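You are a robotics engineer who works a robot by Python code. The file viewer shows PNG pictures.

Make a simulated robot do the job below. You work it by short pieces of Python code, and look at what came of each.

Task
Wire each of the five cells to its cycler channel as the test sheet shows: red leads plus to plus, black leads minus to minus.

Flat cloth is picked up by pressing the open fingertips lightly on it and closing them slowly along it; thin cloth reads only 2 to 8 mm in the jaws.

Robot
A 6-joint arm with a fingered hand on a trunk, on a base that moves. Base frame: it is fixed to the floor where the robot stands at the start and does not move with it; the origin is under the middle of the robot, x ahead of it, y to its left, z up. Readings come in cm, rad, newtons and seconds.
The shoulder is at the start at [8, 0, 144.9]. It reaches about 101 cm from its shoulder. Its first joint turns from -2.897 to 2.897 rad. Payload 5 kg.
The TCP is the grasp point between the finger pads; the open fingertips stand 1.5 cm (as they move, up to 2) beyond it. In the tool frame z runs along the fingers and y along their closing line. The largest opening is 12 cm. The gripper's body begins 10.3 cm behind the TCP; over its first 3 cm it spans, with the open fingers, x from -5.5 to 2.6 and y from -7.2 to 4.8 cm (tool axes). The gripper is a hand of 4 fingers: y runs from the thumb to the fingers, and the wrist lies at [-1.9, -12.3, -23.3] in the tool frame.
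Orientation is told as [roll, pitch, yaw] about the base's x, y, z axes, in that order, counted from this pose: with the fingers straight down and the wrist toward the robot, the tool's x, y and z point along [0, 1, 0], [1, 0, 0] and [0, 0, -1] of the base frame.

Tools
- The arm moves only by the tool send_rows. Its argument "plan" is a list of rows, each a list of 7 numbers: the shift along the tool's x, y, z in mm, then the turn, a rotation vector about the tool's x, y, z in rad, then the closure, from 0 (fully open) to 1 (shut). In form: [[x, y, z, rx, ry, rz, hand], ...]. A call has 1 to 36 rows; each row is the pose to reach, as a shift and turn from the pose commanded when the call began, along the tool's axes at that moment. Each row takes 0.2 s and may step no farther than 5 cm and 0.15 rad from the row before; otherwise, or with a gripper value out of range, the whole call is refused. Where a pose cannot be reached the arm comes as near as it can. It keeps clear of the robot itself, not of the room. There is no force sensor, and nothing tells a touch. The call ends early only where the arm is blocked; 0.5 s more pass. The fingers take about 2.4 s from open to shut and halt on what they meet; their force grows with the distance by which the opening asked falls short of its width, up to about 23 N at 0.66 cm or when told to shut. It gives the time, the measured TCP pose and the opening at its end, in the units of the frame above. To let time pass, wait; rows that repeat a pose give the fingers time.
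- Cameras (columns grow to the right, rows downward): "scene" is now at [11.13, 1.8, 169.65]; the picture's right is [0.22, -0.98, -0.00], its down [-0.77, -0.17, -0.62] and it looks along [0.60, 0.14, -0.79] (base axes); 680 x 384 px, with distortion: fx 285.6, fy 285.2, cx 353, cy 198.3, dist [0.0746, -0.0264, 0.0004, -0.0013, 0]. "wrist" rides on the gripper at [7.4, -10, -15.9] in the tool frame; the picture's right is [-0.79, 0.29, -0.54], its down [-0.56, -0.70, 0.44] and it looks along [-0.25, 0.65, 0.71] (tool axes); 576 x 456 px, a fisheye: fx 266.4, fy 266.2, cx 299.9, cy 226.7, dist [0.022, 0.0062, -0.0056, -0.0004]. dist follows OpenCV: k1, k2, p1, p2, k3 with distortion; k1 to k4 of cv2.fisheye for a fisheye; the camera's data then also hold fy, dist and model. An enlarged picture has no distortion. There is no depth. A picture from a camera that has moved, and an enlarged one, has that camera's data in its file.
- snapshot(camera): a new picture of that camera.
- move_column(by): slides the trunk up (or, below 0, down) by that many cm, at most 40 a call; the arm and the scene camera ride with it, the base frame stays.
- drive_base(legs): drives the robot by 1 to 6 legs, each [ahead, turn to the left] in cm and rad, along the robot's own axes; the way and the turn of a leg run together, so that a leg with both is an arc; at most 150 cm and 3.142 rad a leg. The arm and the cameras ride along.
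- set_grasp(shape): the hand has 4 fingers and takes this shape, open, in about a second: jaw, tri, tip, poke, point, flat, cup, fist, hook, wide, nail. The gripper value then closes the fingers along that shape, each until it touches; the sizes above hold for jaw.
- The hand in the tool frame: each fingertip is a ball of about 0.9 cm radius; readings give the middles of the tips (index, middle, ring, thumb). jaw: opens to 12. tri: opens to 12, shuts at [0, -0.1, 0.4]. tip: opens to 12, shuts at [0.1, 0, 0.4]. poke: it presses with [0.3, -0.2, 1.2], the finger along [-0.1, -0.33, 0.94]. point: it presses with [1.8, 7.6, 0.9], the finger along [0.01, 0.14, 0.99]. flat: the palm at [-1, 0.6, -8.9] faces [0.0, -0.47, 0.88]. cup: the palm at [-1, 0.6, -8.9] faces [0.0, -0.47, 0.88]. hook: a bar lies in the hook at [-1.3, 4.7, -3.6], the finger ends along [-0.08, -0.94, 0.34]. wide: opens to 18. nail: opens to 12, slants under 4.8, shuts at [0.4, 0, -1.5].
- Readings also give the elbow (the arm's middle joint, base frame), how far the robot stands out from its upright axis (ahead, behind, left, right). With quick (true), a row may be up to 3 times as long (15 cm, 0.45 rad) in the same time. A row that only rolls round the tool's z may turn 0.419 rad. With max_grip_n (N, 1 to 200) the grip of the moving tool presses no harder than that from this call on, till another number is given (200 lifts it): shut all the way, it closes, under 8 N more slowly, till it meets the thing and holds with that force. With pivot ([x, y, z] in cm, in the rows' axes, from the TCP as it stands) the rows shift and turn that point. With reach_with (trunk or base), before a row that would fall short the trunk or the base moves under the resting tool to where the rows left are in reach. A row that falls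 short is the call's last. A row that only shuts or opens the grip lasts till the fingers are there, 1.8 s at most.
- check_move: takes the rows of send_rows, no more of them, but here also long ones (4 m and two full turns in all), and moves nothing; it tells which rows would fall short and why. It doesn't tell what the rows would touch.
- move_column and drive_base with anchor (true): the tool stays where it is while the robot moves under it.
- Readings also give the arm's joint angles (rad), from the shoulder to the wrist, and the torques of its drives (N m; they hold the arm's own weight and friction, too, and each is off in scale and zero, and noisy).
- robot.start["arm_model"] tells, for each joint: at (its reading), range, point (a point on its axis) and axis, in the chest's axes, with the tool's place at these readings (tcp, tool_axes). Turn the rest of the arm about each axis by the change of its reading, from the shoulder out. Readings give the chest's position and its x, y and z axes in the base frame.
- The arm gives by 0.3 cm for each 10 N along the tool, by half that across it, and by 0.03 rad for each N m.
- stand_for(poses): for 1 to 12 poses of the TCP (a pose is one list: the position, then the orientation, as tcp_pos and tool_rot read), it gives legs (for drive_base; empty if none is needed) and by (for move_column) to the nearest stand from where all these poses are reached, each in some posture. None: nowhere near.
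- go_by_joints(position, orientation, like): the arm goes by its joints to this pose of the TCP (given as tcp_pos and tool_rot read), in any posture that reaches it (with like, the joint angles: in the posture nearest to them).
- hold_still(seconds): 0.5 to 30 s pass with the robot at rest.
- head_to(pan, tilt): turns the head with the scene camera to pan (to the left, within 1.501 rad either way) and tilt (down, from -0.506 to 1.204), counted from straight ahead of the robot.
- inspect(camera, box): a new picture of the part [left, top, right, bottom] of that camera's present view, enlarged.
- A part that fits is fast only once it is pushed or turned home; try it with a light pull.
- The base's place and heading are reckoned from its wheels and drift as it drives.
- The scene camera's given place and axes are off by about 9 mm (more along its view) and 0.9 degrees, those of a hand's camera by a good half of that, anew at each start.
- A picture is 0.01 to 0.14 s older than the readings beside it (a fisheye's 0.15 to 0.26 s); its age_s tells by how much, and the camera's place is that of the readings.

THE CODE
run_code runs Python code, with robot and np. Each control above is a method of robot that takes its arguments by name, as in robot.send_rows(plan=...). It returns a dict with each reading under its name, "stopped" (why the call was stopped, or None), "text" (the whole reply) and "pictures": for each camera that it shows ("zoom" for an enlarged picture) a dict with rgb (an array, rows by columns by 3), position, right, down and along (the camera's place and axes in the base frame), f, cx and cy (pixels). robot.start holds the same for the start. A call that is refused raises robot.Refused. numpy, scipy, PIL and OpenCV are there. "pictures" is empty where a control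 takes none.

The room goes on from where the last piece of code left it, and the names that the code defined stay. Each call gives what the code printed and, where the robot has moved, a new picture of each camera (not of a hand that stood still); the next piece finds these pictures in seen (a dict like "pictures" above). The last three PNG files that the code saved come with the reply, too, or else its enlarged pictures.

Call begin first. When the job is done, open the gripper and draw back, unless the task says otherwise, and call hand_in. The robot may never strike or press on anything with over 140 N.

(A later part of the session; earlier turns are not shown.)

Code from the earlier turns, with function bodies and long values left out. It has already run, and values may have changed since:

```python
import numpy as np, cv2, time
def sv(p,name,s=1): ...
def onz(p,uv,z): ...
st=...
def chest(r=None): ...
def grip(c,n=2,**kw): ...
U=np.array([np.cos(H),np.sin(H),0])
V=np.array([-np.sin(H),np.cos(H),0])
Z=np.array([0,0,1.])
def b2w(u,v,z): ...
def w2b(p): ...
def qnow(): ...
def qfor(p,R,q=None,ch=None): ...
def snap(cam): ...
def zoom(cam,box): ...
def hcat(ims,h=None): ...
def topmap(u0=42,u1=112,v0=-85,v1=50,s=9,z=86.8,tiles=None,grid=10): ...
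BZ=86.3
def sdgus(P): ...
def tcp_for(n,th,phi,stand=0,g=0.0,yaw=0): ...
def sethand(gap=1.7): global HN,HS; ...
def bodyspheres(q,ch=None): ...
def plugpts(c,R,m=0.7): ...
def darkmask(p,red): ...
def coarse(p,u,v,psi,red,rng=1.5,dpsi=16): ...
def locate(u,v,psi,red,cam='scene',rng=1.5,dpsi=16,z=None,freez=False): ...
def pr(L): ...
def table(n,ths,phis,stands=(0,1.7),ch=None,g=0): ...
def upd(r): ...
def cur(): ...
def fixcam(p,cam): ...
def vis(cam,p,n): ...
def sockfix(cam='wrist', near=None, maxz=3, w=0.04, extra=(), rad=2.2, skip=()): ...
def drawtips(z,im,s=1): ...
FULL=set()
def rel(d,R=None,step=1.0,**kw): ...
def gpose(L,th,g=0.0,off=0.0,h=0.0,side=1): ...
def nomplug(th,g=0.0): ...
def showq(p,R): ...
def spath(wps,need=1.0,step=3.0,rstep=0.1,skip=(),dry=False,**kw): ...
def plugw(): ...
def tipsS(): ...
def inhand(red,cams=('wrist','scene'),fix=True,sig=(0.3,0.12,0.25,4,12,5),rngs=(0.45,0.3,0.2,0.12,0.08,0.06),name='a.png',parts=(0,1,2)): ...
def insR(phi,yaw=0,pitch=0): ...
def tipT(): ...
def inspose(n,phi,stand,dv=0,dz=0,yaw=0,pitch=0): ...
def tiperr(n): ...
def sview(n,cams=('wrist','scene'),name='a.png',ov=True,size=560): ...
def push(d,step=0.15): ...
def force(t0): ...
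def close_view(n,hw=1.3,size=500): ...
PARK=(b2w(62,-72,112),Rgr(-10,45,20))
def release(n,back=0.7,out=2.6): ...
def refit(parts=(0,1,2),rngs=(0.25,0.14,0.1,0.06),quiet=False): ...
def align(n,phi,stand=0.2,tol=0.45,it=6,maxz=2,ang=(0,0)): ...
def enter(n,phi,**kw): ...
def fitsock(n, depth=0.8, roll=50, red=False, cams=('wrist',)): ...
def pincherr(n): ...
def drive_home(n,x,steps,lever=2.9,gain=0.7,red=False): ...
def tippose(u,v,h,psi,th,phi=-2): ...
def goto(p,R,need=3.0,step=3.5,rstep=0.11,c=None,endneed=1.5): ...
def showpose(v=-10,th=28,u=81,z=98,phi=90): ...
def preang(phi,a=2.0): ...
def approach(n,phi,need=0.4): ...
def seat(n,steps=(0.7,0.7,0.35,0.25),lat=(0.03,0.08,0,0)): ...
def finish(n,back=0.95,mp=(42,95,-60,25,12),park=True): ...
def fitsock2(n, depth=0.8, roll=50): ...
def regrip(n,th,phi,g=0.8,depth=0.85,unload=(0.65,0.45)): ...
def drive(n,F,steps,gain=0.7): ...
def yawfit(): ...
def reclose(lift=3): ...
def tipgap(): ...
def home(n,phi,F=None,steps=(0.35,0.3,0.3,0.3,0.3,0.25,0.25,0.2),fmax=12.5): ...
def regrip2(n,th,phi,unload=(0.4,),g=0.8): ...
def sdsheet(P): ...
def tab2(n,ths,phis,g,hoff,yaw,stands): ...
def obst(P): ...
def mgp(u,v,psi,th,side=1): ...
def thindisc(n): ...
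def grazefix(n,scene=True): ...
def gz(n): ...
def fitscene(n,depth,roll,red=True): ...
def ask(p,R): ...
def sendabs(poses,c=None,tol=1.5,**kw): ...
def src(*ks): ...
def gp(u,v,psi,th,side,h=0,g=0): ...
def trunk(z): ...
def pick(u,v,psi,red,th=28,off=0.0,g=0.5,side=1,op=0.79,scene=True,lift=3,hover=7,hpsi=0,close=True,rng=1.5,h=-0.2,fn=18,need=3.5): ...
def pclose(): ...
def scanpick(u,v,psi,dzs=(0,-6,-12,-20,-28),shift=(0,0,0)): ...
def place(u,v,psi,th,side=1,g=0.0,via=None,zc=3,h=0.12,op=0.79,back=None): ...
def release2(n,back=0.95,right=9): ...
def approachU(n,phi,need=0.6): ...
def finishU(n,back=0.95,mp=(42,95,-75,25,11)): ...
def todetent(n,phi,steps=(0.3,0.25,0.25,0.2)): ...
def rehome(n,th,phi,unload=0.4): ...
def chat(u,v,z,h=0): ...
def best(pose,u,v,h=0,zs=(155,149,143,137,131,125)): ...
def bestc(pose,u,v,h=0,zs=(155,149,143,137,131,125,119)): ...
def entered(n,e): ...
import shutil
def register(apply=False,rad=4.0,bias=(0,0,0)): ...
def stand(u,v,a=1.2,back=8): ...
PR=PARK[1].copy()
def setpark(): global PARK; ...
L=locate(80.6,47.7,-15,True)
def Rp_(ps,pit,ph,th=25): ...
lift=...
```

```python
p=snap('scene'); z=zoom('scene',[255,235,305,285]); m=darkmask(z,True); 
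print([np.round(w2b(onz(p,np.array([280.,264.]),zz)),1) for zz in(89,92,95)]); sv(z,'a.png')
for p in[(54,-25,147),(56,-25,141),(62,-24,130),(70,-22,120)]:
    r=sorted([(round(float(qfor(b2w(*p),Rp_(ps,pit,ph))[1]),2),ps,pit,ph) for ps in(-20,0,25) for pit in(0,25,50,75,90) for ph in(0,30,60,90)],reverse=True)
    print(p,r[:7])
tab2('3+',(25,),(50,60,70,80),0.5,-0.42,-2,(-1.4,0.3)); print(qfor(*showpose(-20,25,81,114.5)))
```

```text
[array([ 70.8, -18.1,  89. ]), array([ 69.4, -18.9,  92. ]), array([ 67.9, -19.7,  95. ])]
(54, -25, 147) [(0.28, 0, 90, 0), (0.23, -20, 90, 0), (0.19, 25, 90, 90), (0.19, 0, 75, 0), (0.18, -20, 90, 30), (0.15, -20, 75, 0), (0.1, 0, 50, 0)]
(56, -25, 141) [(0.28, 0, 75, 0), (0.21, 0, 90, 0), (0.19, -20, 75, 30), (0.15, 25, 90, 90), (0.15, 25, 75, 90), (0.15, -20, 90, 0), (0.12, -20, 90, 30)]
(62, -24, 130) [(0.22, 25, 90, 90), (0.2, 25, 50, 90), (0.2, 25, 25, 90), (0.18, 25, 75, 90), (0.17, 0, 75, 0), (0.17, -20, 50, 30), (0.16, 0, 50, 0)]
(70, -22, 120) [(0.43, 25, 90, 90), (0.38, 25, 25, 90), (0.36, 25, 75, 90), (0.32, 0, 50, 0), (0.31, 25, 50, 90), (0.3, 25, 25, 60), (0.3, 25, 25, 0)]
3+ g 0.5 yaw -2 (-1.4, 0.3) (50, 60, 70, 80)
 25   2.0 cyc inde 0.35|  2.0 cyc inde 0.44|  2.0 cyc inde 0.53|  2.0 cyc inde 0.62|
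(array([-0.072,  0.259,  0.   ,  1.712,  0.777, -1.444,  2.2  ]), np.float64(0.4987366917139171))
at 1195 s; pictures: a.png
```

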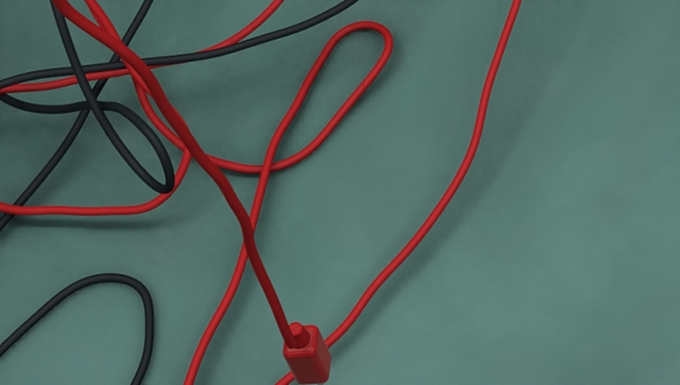

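```python
w1=[(b2w(54,-26,148),Rp_(0,85,0))]
w2=[(b2w(54.5,-26,144),Rp_(0,82,0)),(b2w(58,-25.5,139),Rp_(0,72,0)),(b2w(64,-24,130),Rp_(0,52,0)),(b2w(71,-22,121),Rp_(10,30,25)),(b2w(77,-21,116),Rp_(10,12,60)),showpose(-21,25,81,114.5)]
spath(w1+w2,dry=True)
spath(w1,step=1.2); upd(robot.hold_still(seconds=4)); spath(w2,step=1.5,rstep=0.07)
inhand(True,sig=(0.4,0.15,0.4,6,12,8),name='b.png'); print(tipgap())
```

```text
34 (np.float64(0.20862146044212526), np.float64(0.14628990555501176)) {'bench': (23.2, 'index', 33), 'cycler': (6.9, 'tips', 33), 'wall': (29.4, 'tips', 33), 'sheet': (21.6, 'tips', 27), 'strut': (29.5, 'tips', 33)}
fix [(5, [-1.1, -0.7, 1.0], 0.01), (2, [1.7, 0.8, -2.2], 0.02)]
inhand c [ 0.244 -0.288  1.15 ] th 36.2 yaw 0.5 roll 22.0 tip [ 2.657 -0.263  2.916] [66, 46] inl 0.43
2.79
at 1212 s; pictures: scene, wrist, b.png
```

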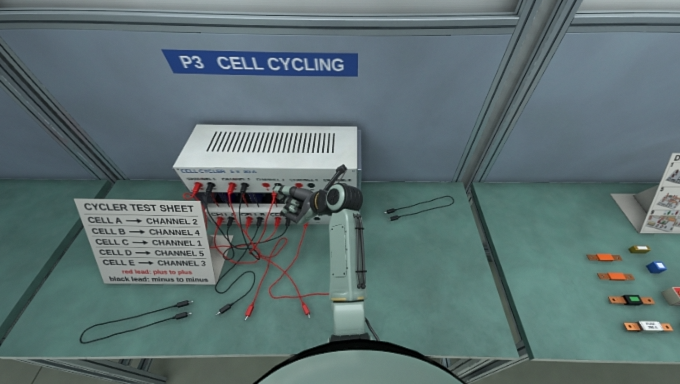

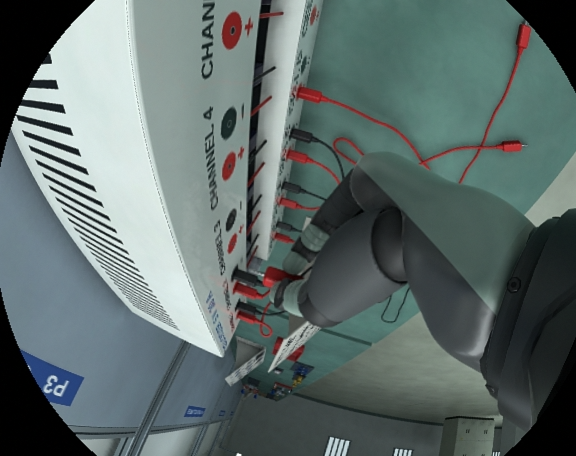

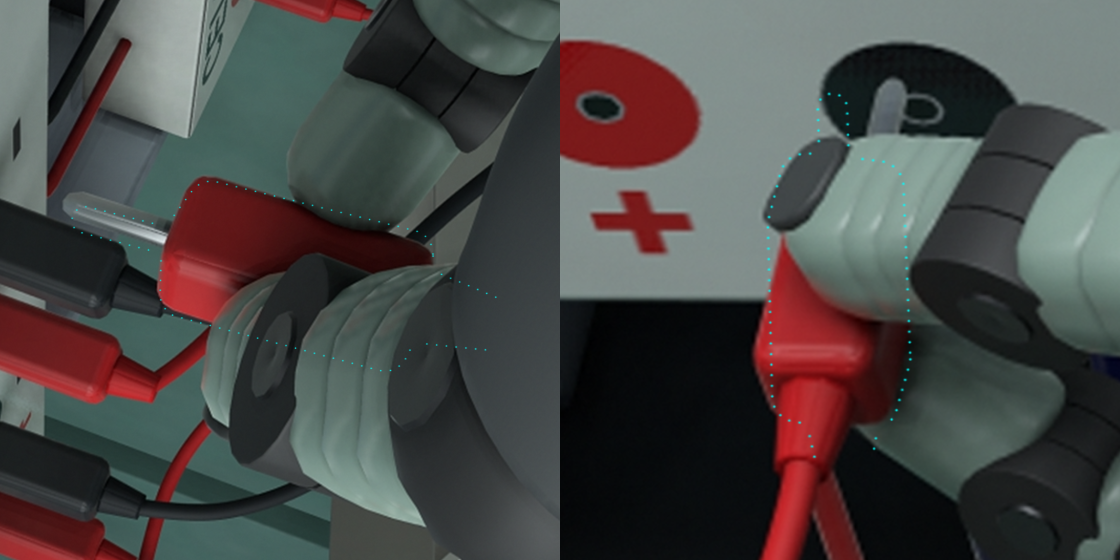

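```python
spath([showpose(-34.5,25,81,116)])
c,Rp=nomplug(24,0.35); st.pl=(np.array([0.28,-0.28,1.1]),Rp)
inhand(True,sig=(0.3,0.15,0.3,4,12,8),name='b.png'); print(tipgap())
```

```text
fix [(6, [-0.5, -0.4, -0.4], 0.06), (5, [1.0, -0.7, -1.1], 0.04)]
inhand c [ 0.26  -0.38   1.121] th 23.6 yaw -2.2 roll 0.1 tip [ 2.998 -0.497  2.316] [96, 73] inl 0.74
2.79
at 1215 s; pictures: scene, wrist, b.png
```

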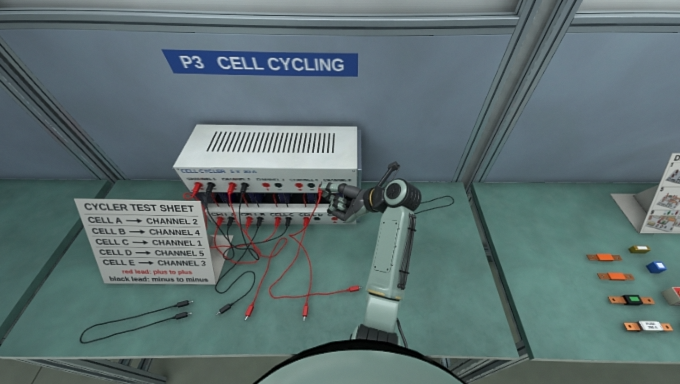

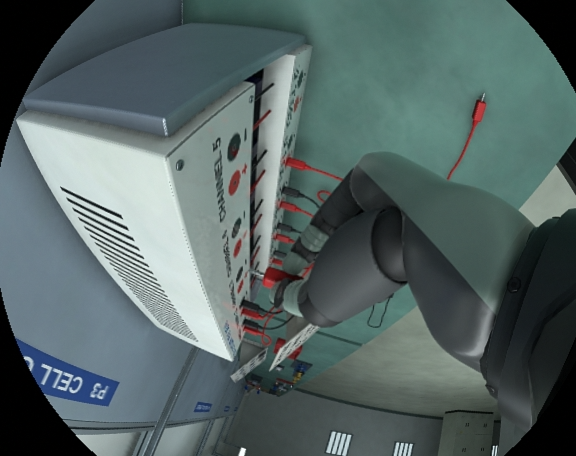

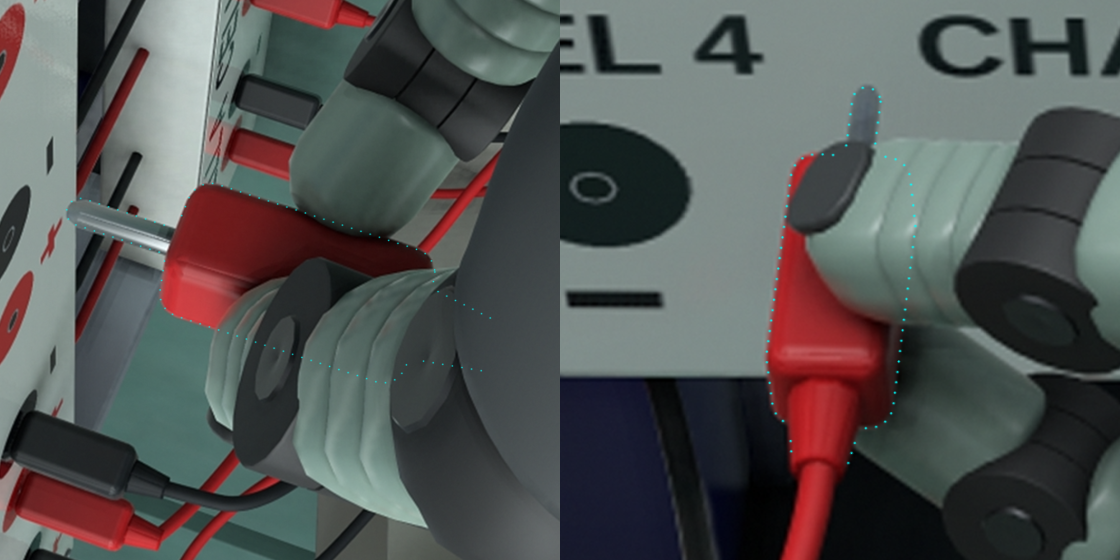

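```python
e=approachU('3+',72); shutil.copy('a.png','b.png')
if entered('3+',e): todetent('3+',72)
```

```text
refit x mm [0.28 0.3  0.12] tip shift [ 0.35  0.36 -0.07] [94] inl 0.84
  tip err mm [-5.24 -1.98 -1.17] ang [-1.1 -1.8] 3-4+4- rms 0.02
  refit x mm [-0.14 -0.05 -0.15] tip shift [-0.17 -0.16  0.03] [95] inl 0.86
  tip err mm [-3.07 -0.03  0.5 ] ang [-0.4 -1.7] 3-4+4- rms 0.02
  refit x mm [-0.36  0.21  0.24] tip shift [-0.24  0.41 -0.32] [62] inl 0.84
entered [ 3.236 -0.132 -0.412] [-0.784 -2.059] F [ 1.599 -0.266  1.41 ]
   3+ depth mm 3.3 tilt 1.3 roll 66.6 [63] inl 0.78
   3+ depth mm 6.3 tilt 2.0 roll 66.4 [40] inl 0.71
   push 0.3 lat [-0.3 -0.5] F [4.3 0.4 0.5] 0 [0.17, 1.19, 0.57] [0.1, -1.52, 0.33]
   3+ depth mm 7.3 tilt -2.9 roll 61.7 [60] inl 0.52
   push 0.25 lat [-0.1 -0.9] F [ 2.7 -0.3  0.1] 2 [0.17, 1.19, 0.57] [0.1, -1.52, 0.33]
   3+ depth mm 7.9 tilt -2.8 roll 60.2 [61] inl 0.56
   push 0.25 lat [0.8 0.7] F [ 5.5 -0.5  1.6] 2 [0.17, 1.19, 0.57] [0.1, -1.52, 0.33]
gap 2.74 2.71
at 1223 s; pictures: scene, wrist, b.png, a.png
```

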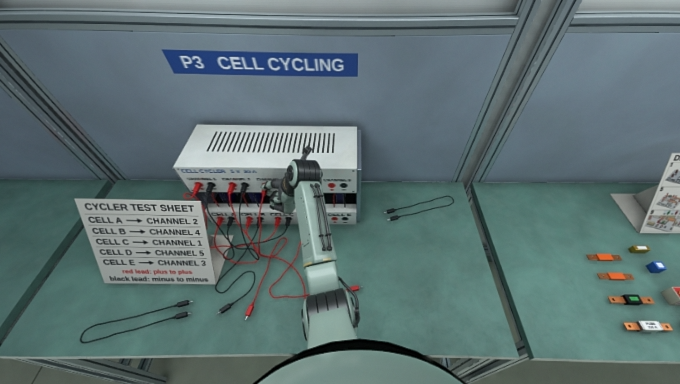

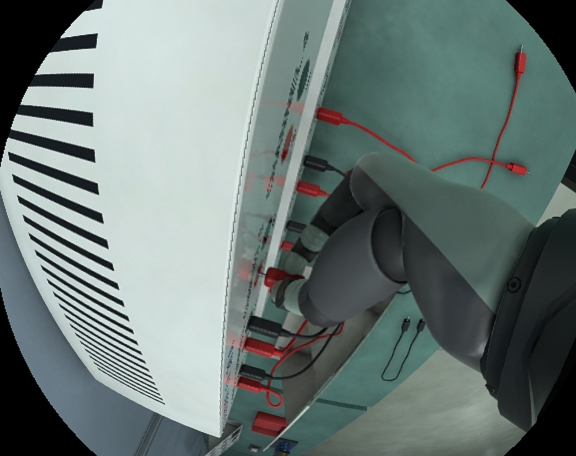

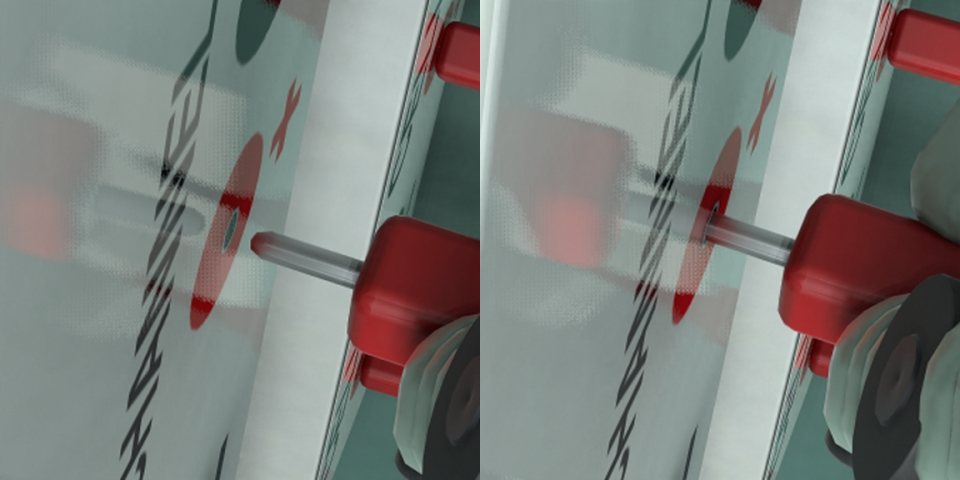

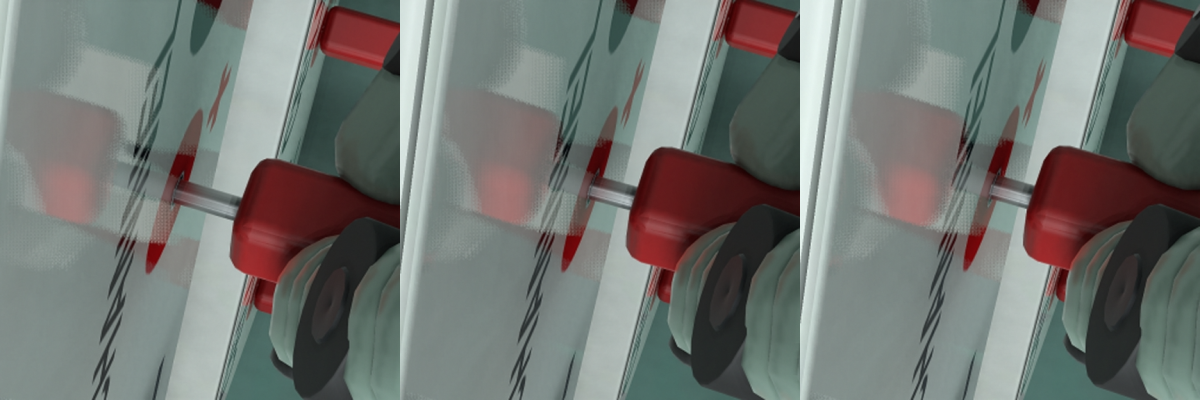

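```python
push(0.15); print(force(st.t0),tipgap()); rehome('3+',31,70,unload=0.35)
```

```text
[7.029 0.779 1.448] 2.71
unloaded [3.586 0.518 0.809]
unloaded [-0.928 -0.395  0.594]
   3+ depth mm 8.9 tilt -1.1 roll 63.4 [67] inl 0.69
regrip err [ 0.121 -0.786  0.765]
   3+ depth mm 8.7 tilt -2.4 roll 62.7 [71] inl 0.56
2.67 [ 0.623 -0.189  0.932]
   3+ depth mm 8.5 tilt -1.3 roll 65.2 [71] inl 0.75
   push 0.35 lat [0.5 0.6] F [6.2 1.1 2.7] 2 [0.36, 1.3, 0.44] [0.02, -1.3, 0.33]
   3+ depth mm 8.7 tilt -2.7 roll 61.4 [70] inl 0.52
   push 0.3 lat [0.2 0.4] F [11.1  2.8  2.1] 2 [0.36, 1.3, 0.44] [0.02, -1.3, 0.33]
   3+ depth mm 12.6 tilt -1.9 roll 65.3 [68] inl 0.58
   push 0.3 lat [0.4 0.9] F [9.7 2.  2.7] 3 [0.36, 1.3, 0.44] [0.09, -1.33, 0.23]
   3+ depth mm 13.7 tilt -1.1 roll 67.1 [65] inl 0.71
   push 0.3 lat [0. 0.] F [14.1  4.3  1.1] 3 [0.36, 1.3, 0.44] [0.03, -1.33, 0.25]
RESULT home
at 1234 s; pictures: scene, wrist, b.png, a.png
```

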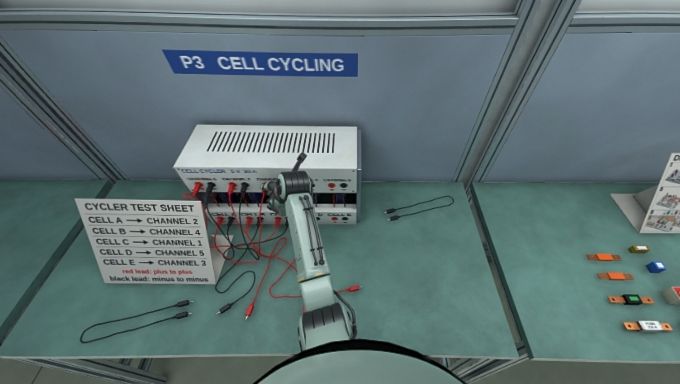

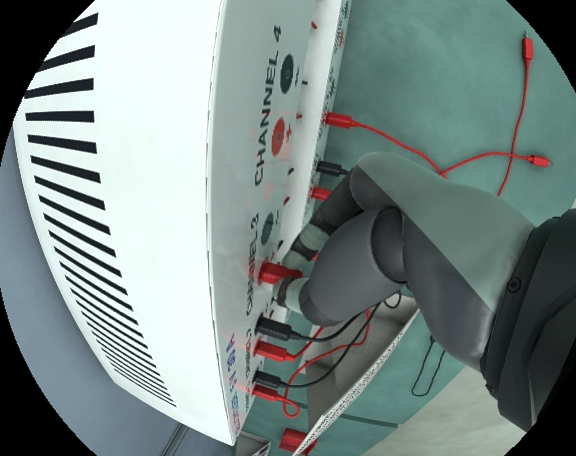

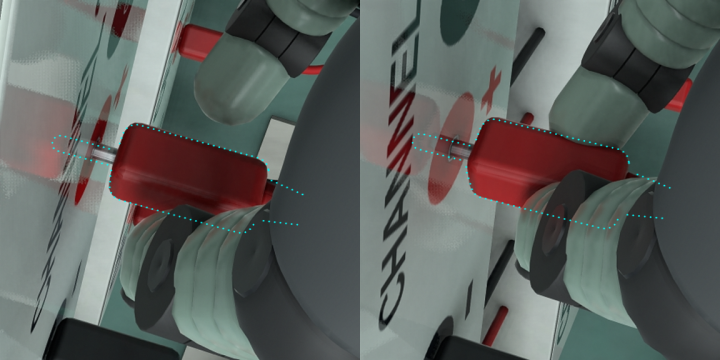

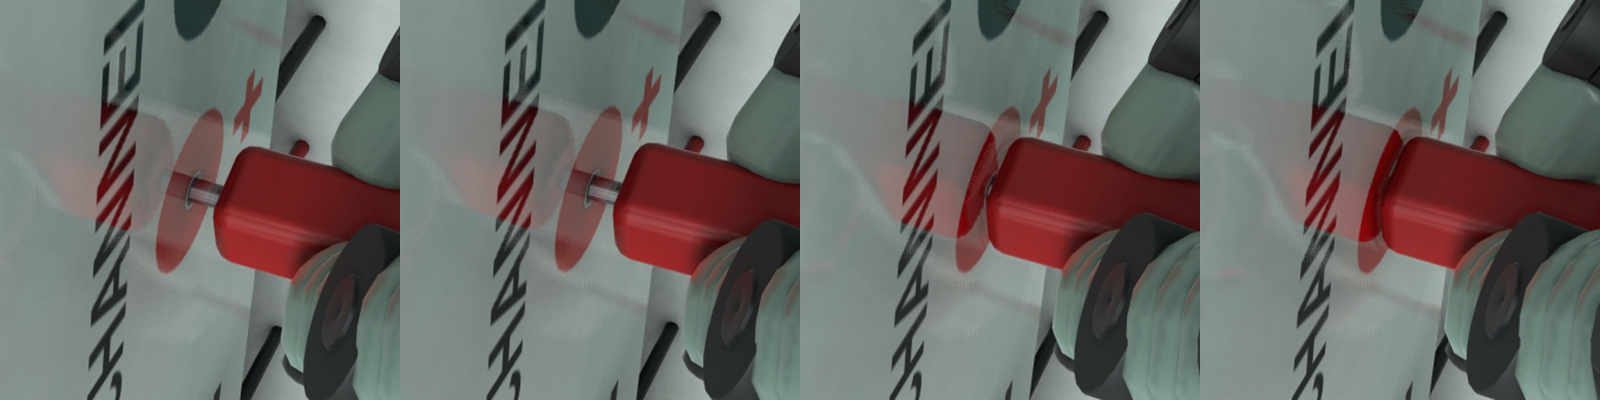

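```python
def pulltest():
    f=force(st.t0)[0]; push(-max(0.2,f*0.045)); out=[round(f,1)]
    for k in range(6):
        f=force(st.t0)[0]; out.append(round(f,1))
        if f<-2: break
        push(-0.17)
    print('push to pull N',[float(x) for x in out])
def done(n,mp=(42,100,-88,40,9),right=9):
    pulltest(); grip(0.79); sethand(2.5); FULL.add(n); ims=[close_view(n,size=400)]
    p,R=cur(); hv=np.cross(U,R[:,1]); hv*=np.sign(hv@(-R[:,2]))
    if n[0] in '12345': spath([(p+hv*2.6,R),(p+hv*2.6-V*3-U*0.5,R),(p+hv*2.6-V*right-U*3+Z*1,R)],need=0.3,step=1.0)
    else: spath([(p+hv*2.6-U*0.5,R),(p+hv*2.6-U*2.0-V*5+Z*4,R)],need=0.1,step=1.0)
    sockfix(maxz=2); ims.append(close_view(n,2.5,400)); sv(hcat(ims,300),'a.png')
    p,R=cur(); spath([(p-U*3-V*3+Z*4,R)],need=0.8)
    goto(*PARK,need=5); sv(topmap(*mp),'b.png')
PARK=(b2w(60,-96,113),PR); print(qfor(*PARK))
done('3+')
```

```text
(array([ 1.117,  0.311,  0.   ,  1.78 ,  0.239, -1.386,  1.072]), np.float64(0.5512895058322123))
push to pull N [14.1, 3.6, 3.2, -1.6, -2.6]
at 1249 s; pictures: scene, wrist, a.png, b.png
```

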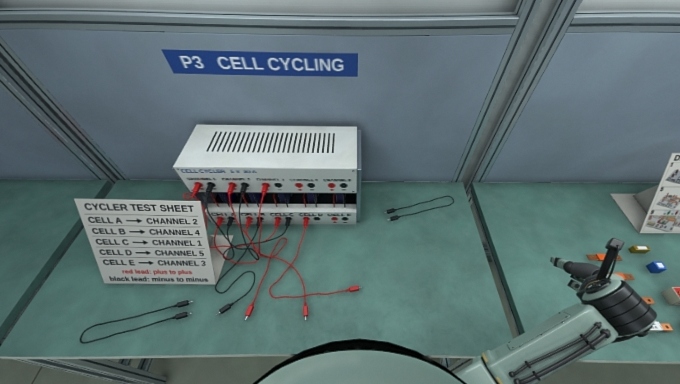

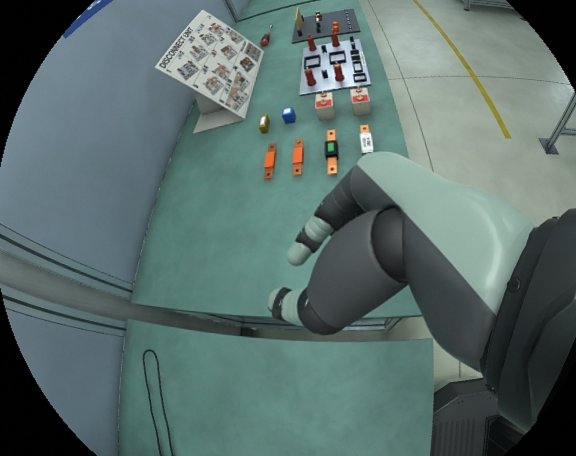

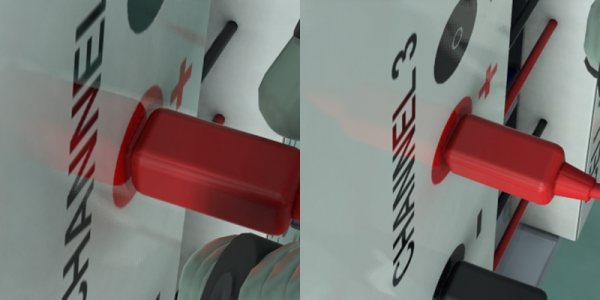

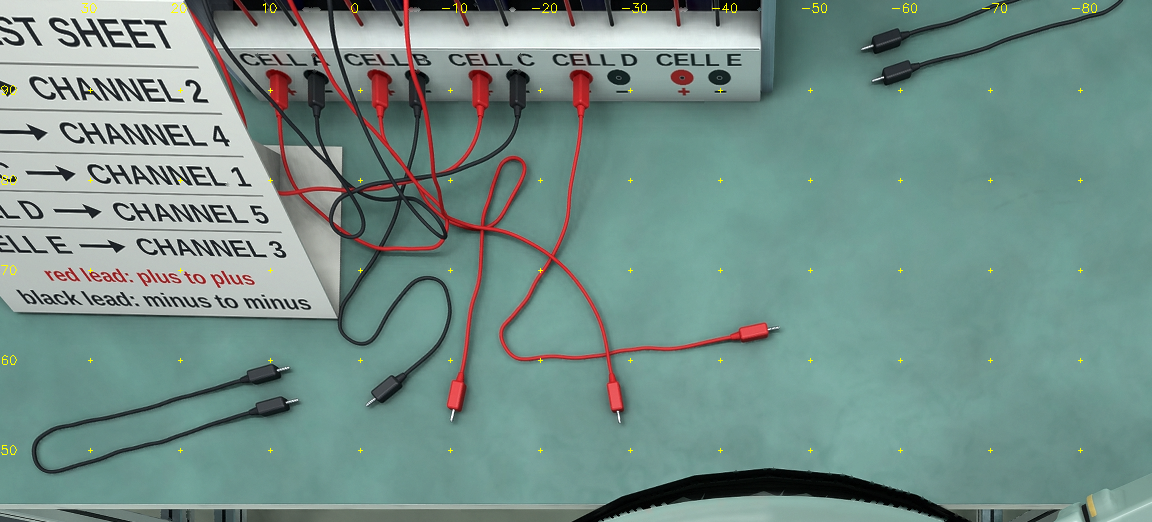

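```python
L=locate(92,-59.7,108,False); pr(L); scanpick(L['u'],L['v'],L['psi'],(-12,-16,-20,-24))
st.pl=(np.array([0.4,-0.25,1.15]),nomplug(27)[1])
for z in(155,147,139,133): print(z,['%.2f'%qfor(*P,ch=chat(14.6,-44,z))[1] for P in(inspose('D-',50,0),showpose(-42),gp(80,-55,50,28,1,8),gp(78,-48,10,28,1,10))])
```

```text
plug u 91.78 v -59.59 psi 108.3 dz 0.00 sc 0.98 [110] inl 0.74
z 143 A ['16:0.54', '22:-9.00', '28:-9.00', '34:-9.00'] B ['-28:-9.00', '-20:-9.00', '-10:-9.00', '0:-9.00', '12:-9.00']
z 139 A ['16:0.74', '22:0.52', '28:-9.00', '34:-9.00'] B ['-28:-9.00', '-20:-9.00', '-10:-9.00', '0:-9.00', '12:-9.00']
z 135 A ['16:0.66', '22:0.66', '28:0.46', '34:-9.00'] B ['-28:-9.00', '-20:-9.00', '-10:-9.00', '0:-9.00', '12:-9.00']
z 131 A ['16:0.57', '22:0.57', '28:0.58', '34:0.36'] B ['-28:-9.00', '-20:-9.00', '-10:-9.00', '0:-9.00', '12:-9.00']
155 ['0.57', '0.54', '0.32', '0.31']
147 ['0.56', '0.44', '0.34', '0.35']
139 ['0.40', '0.30', '0.41', '0.34']
133 ['0.25', '0.21', '0.49', '0.20']
at 1249 s; pictures: 3164_zoom.png
```

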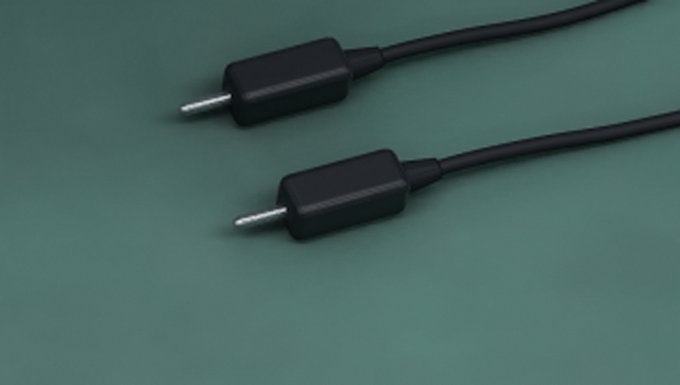

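```python
def trunk(z,anchor=None):
    d=z-chest()[0][2]
    if abs(d)>0.4:
        S=bodyspheres(qnow())[0]; low=(S[:,2]-S[:,3]).min()
        if anchor is None: anchor=low+d<BZ+9 and d<0
        if anchor:
            c,C=chest(); ms=[qfor(*cur(),ch=(c+Z*d*t,C))[1] for t in(0.33,0.66,1)]
            if min(ms)<0.05: raise Exception('anchor not reachable %s'%ms)
        upd(robot.move_column(by=float(d),anchor=bool(anchor)))
    print('trunk',chest()[0][2],'tcp',np.round(w2b(cur()[0]),1))
goto(*gp(80,-66,95,28,1,12),need=6); trunk(132.5,anchor=True)
pick(L['u'],L['v'],L['psi'],False,th=28,off=-0.25)
```

```text
trunk 132.65 tcp [ 80.1 -66.4  99.8]
plug u 91.71 v -59.59 psi 108.4 dz -0.00 sc 0.98 [106] inl 0.70
margin 0.60 {'bench': (2.5, 'ring'), 'cycler': (12.6, 'index'), 'wall': (12.8, 'ring'), 'sheet': (58.6, 'upper'), 'strut': (65.6, 'upper')}
plug u 91.78 v -59.50 psi 108.2 dz -0.00 sc 0.51 [57] inl 0.91
plug u 91.77 v -59.45 psi 108.0 dz -0.00 sc 0.61 [70] inl 0.76
press [  0.8   2.5 -12.2]
at bench, err mm [-1.157 -3.529  1.245]
gap 0.9 0.84 [0.3, 1.31, 0.42] [0.23, -1.56, 0.43]
yaw in pinch -5.8 score 59 c [ 0.418 -0.163  1.187]
at 1265 s; pictures: scene, wrist, a.png
```

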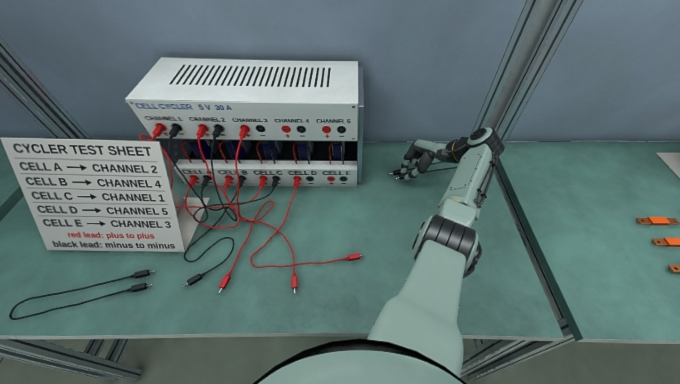

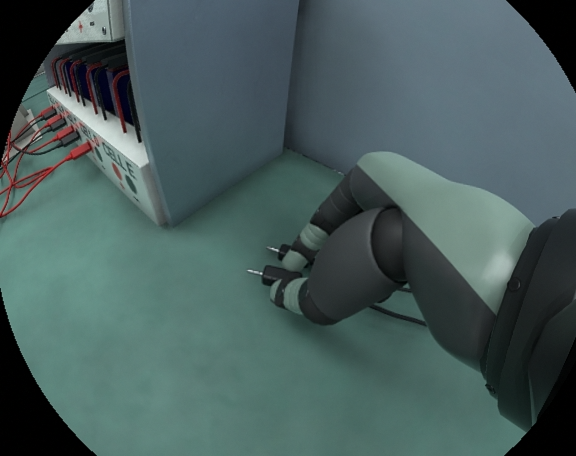

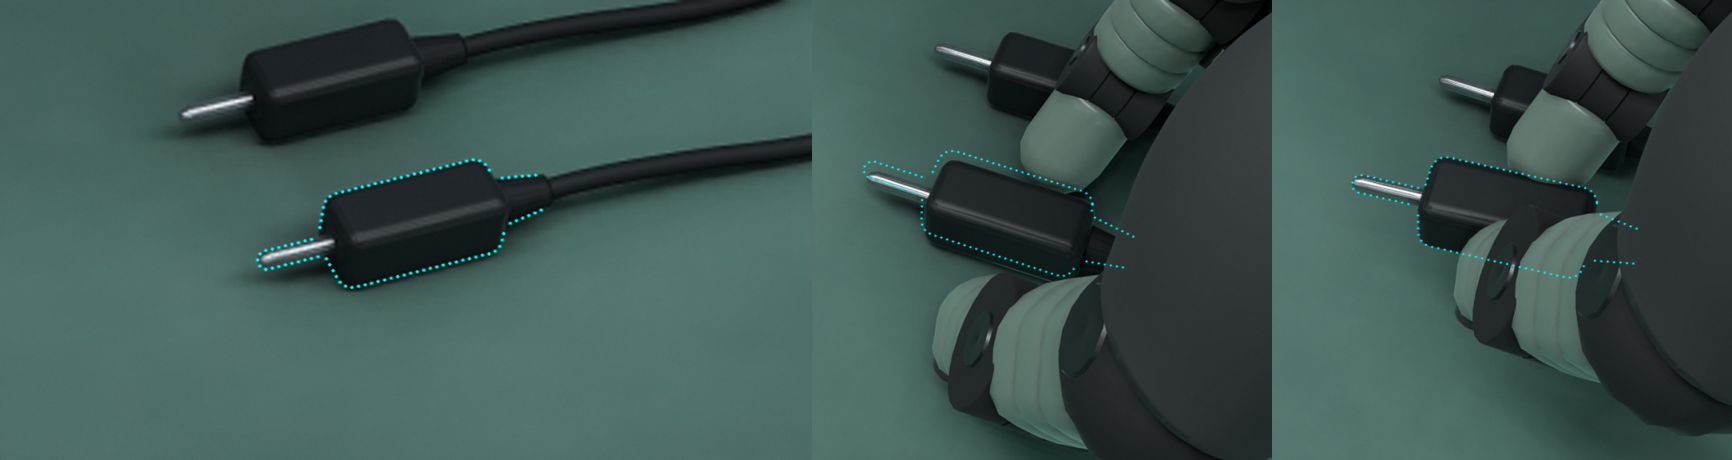

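```python
spath([gp(86,-58,90,28,1,7),gp(74,-54,45,28,1,9),gp(72,-48,15,28,1,10)]); trunk(152,anchor=True)
spath([showpose(-33.5)])
inhand(False,sig=(0.3,0.15,0.3,4,12,8),name='b.png'); print(tipgap())
```

```text
trunk 151.83 tcp [ 71.8 -47.9  97.6]
fix [(4, [-1.0, 0.5, 0.4], 0.03), (4, [2.0, 0.3, -1.3], 0.02)]
inhand c [ 0.493 -0.218  1.137] th 28.8 yaw 0.1 roll 1.1 tip [ 3.113 -0.215  2.578] [73, 76] inl 0.85
2.8200000000000003
at 1276 s; pictures: scene, wrist, b.png
```

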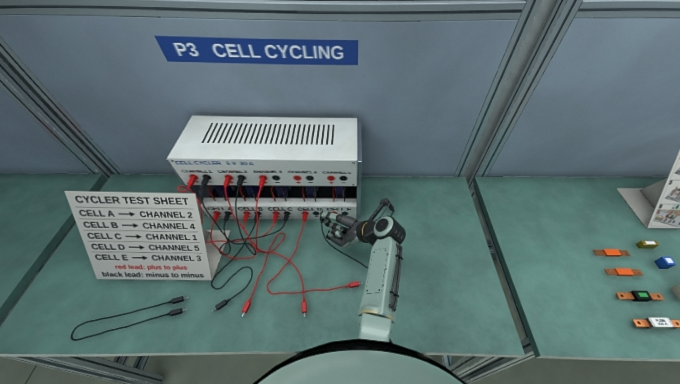

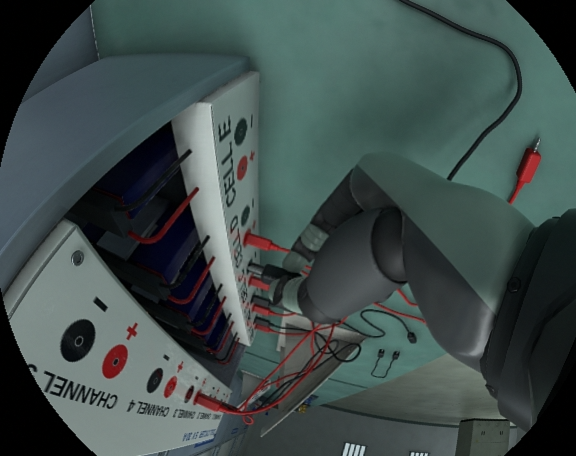

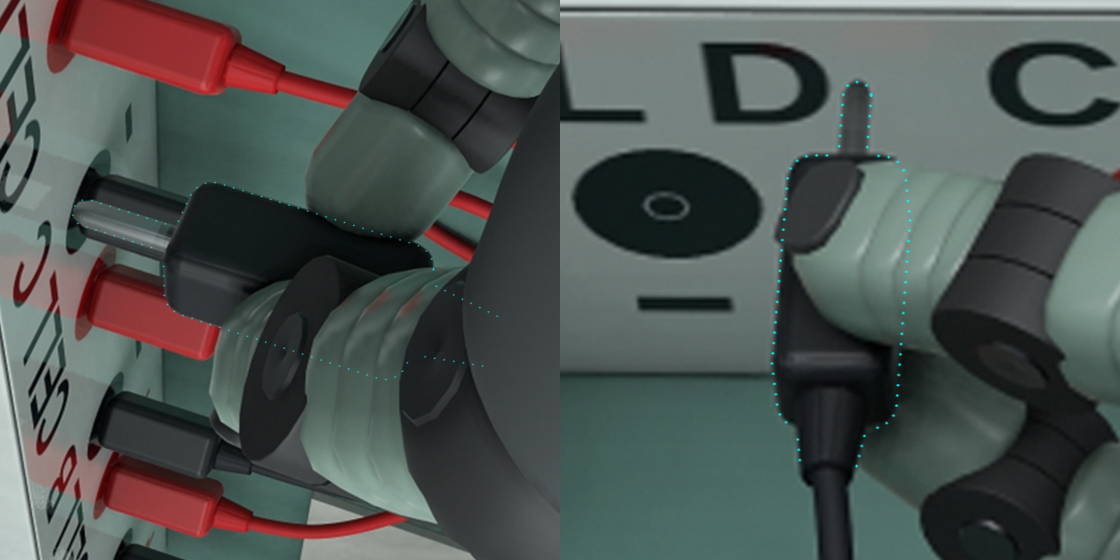

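```python
e=approach('D-',50); shutil.copy('a.png','b.png')
if entered('D-',e): todetent('D-',50)
```

```text
refit x mm [ 0.16  0.   -0.  ] tip shift [ 0.15 -0.01  0.06] [65] inl 0.94
  tip err mm [-7.34 -0.06 -1.38] ang [-1.1 -1.7] D-E+E- rms 0.01
  refit x mm [-0.4   0.32  0.22] tip shift [-0.24  0.5  -0.38] [89] inl 0.81
  tip err mm [-4.33 -1.05  0.92] ang [-1.5 -1.9] D-E+E- rms 0.01
  tip err mm [-1.57 -0.17  0.06] ang [-1.5 -1.8] E+E- rms 0.01
  refit x mm [-0.64 -0.02 -1.01] tip shift [-0.84 -0.85  0.18] [64] inl 0.83
entered [3.161 0.096 0.308] [ 0.286 -1.172] F [0.65  0.331 1.922]
   D- depth mm 3.3 tilt 0.8 roll 48.6 [42] inl 0.98
   D- depth mm 6.1 tilt -0.2 roll 48.2 [44] inl 0.89
   push 0.3 lat [-0.2 -0.5] F [2.5 0.8 1.1] 2 [0.39, 1.22, 0.46] [0.28, -1.39, 0.39]
   D- depth mm 7.3 tilt -0.8 roll 47.6 [43] inl 0.95
   push 0.25 lat [ 0.2 -0.3] F [5.  2.1 0.7] 2 [0.39, 1.22, 0.46] [0.28, -1.39, 0.39]
   D- depth mm 8.5 tilt 0.2 roll 47.7 [42] inl 0.93
   push 0.25 lat [0.3 0.1] F [7.2 1.9 0.7] 2 [0.39, 1.22, 0.46] [0.28, -1.39, 0.39]
gap 2.84 2.61
at 1285 s; pictures: scene, wrist, b.png, a.png
```

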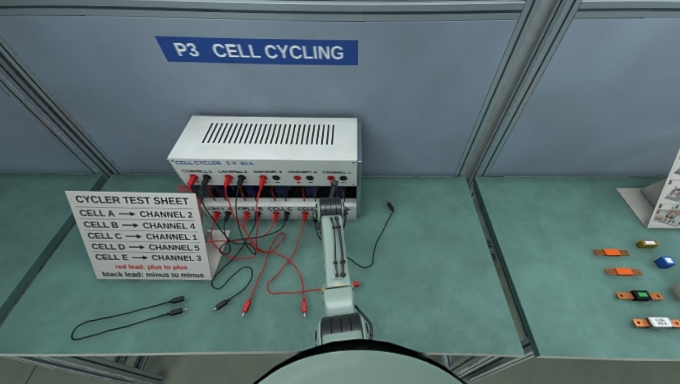

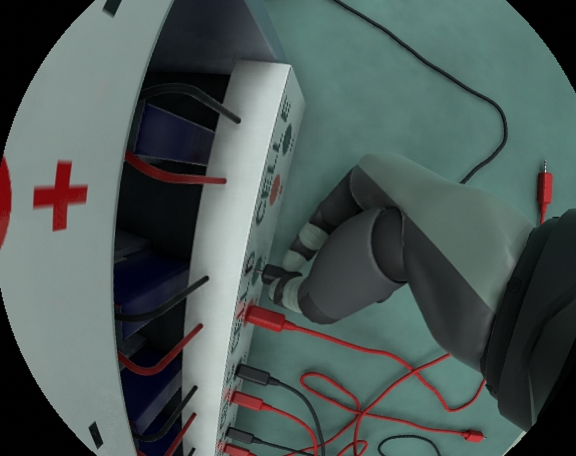

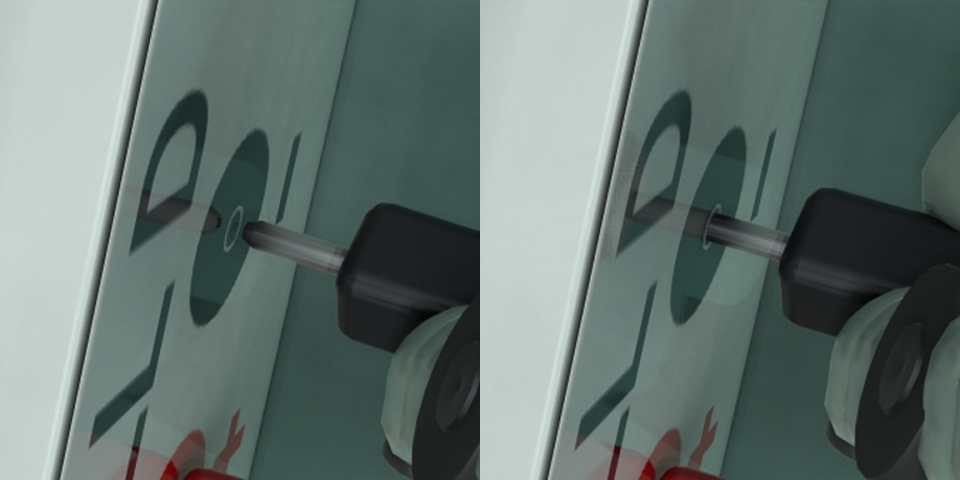

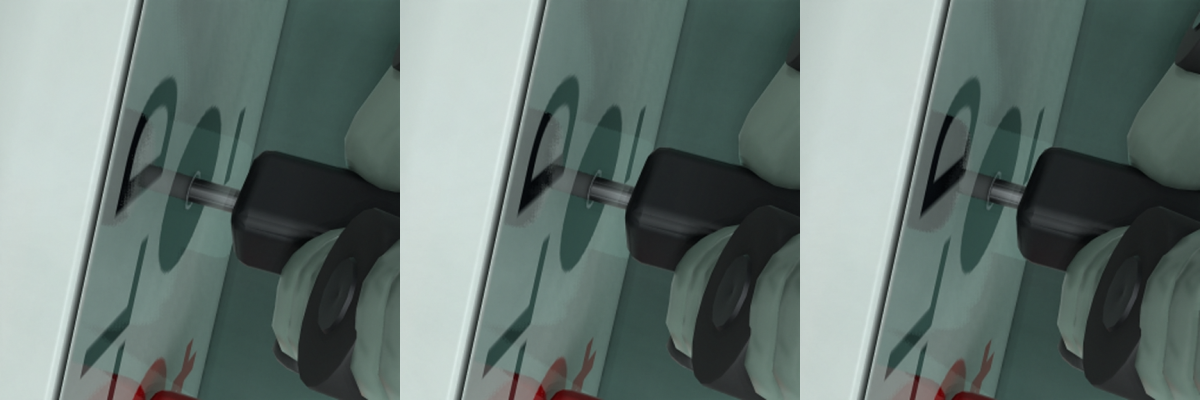

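```python
res=rehome('D-',30,48,unload=0.35)
```

```text
unloaded [3.574 1.311 0.97 ]
unloaded [-0.804 -0.091  0.467]
   D- depth mm 8.8 tilt 0.1 roll 48.7 [77] inl 0.99
regrip err [-0.294 -0.288  0.605]
   D- depth mm 8.7 tilt -2.2 roll 45.8 [76] inl 0.99
2.62 [ 0.758 -0.198  0.805]
   D- depth mm 8.6 tilt -1.8 roll 44.9 [74] inl 1.00
   push 0.35 lat [0.7 0.4] F [ 8.7  4.  -1.9] 2 [0.22, 1.24, 0.53] [0.02, -1.38, 0.31]
   D- depth mm 8.6 tilt -2.2 roll 44.5 [76] inl 0.99
   push 0.3 lat [0.5 0.4] F [12.7  4.  -2.4] 2 [0.22, 1.24, 0.53] [-0.09, -1.4, 0.34]
   D- depth mm 10.9 tilt -0.8 roll 46.0 [73] inl 1.00
   push 0.3 lat [0.6 0.6] F [13.9  4.8 -2.9] 2 [0.22, 1.24, 0.53] [0.04, -1.37, 0.33]
   D- depth mm 13.7 tilt -1.2 roll 45.7 [68] inl 0.99
   push 0.3 lat [0. 0.] F [17.8  4.2 -2.6] 2 [0.22, 1.24, 0.53] [0.04, -1.37, 0.33]
RESULT home
at 1295 s; pictures: scene, wrist, b.png, a.png
```

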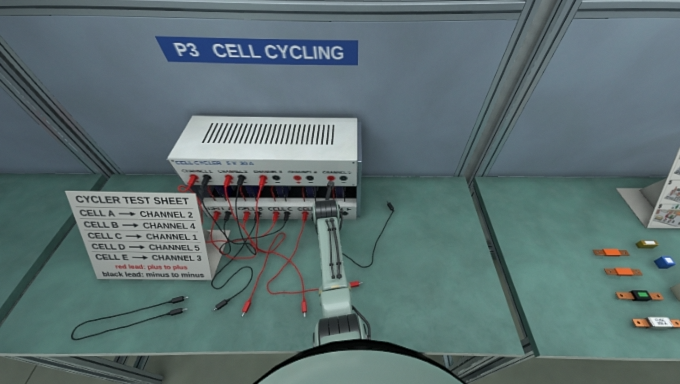

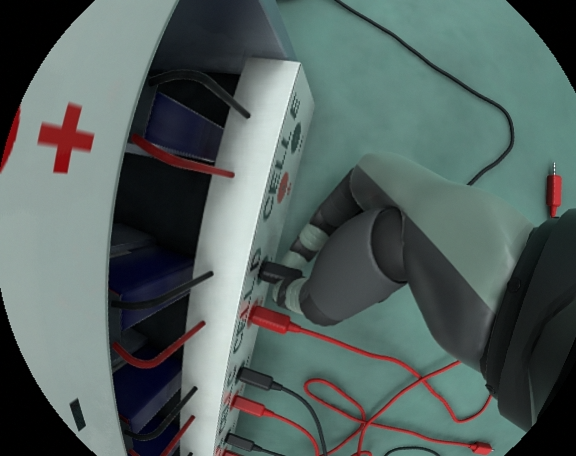

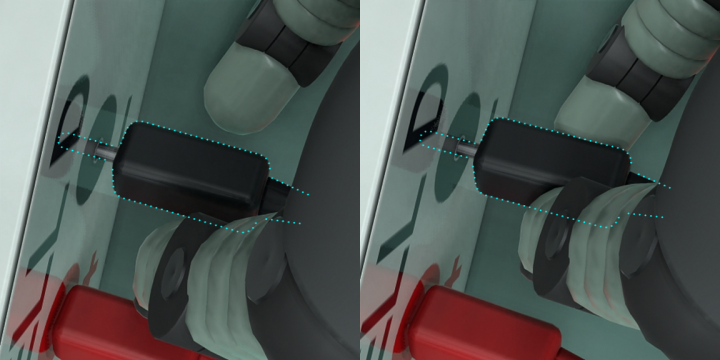

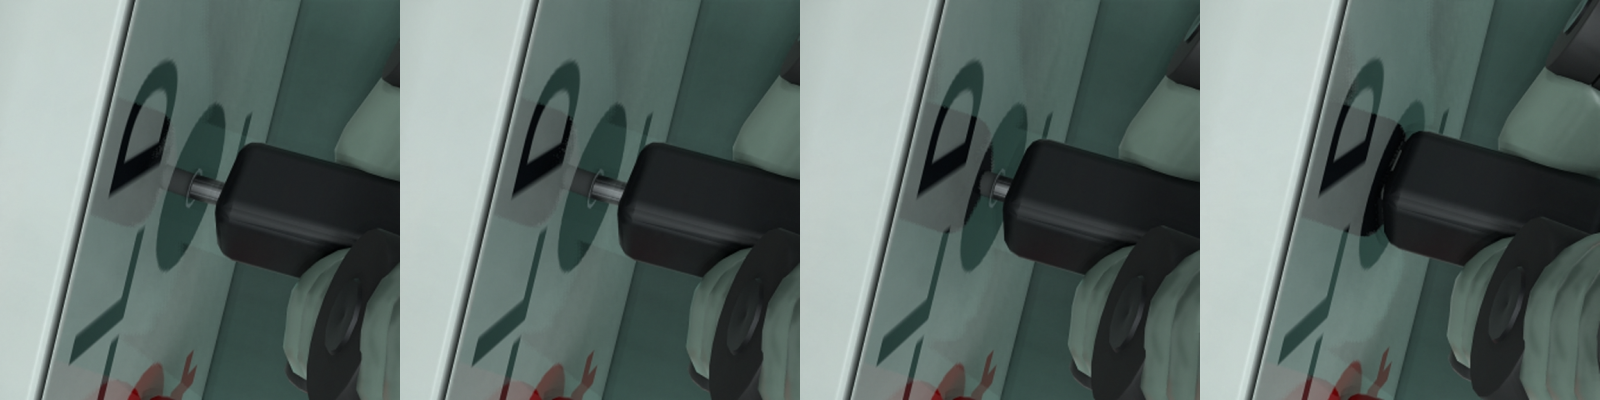

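```python
push(0.1); done('D-')
```

```text
push to pull N [18.5, 6.5, 2.7, 1.4, -1.0, -3.8]
at 1308 s; pictures: scene, wrist, a.png, b.png
```

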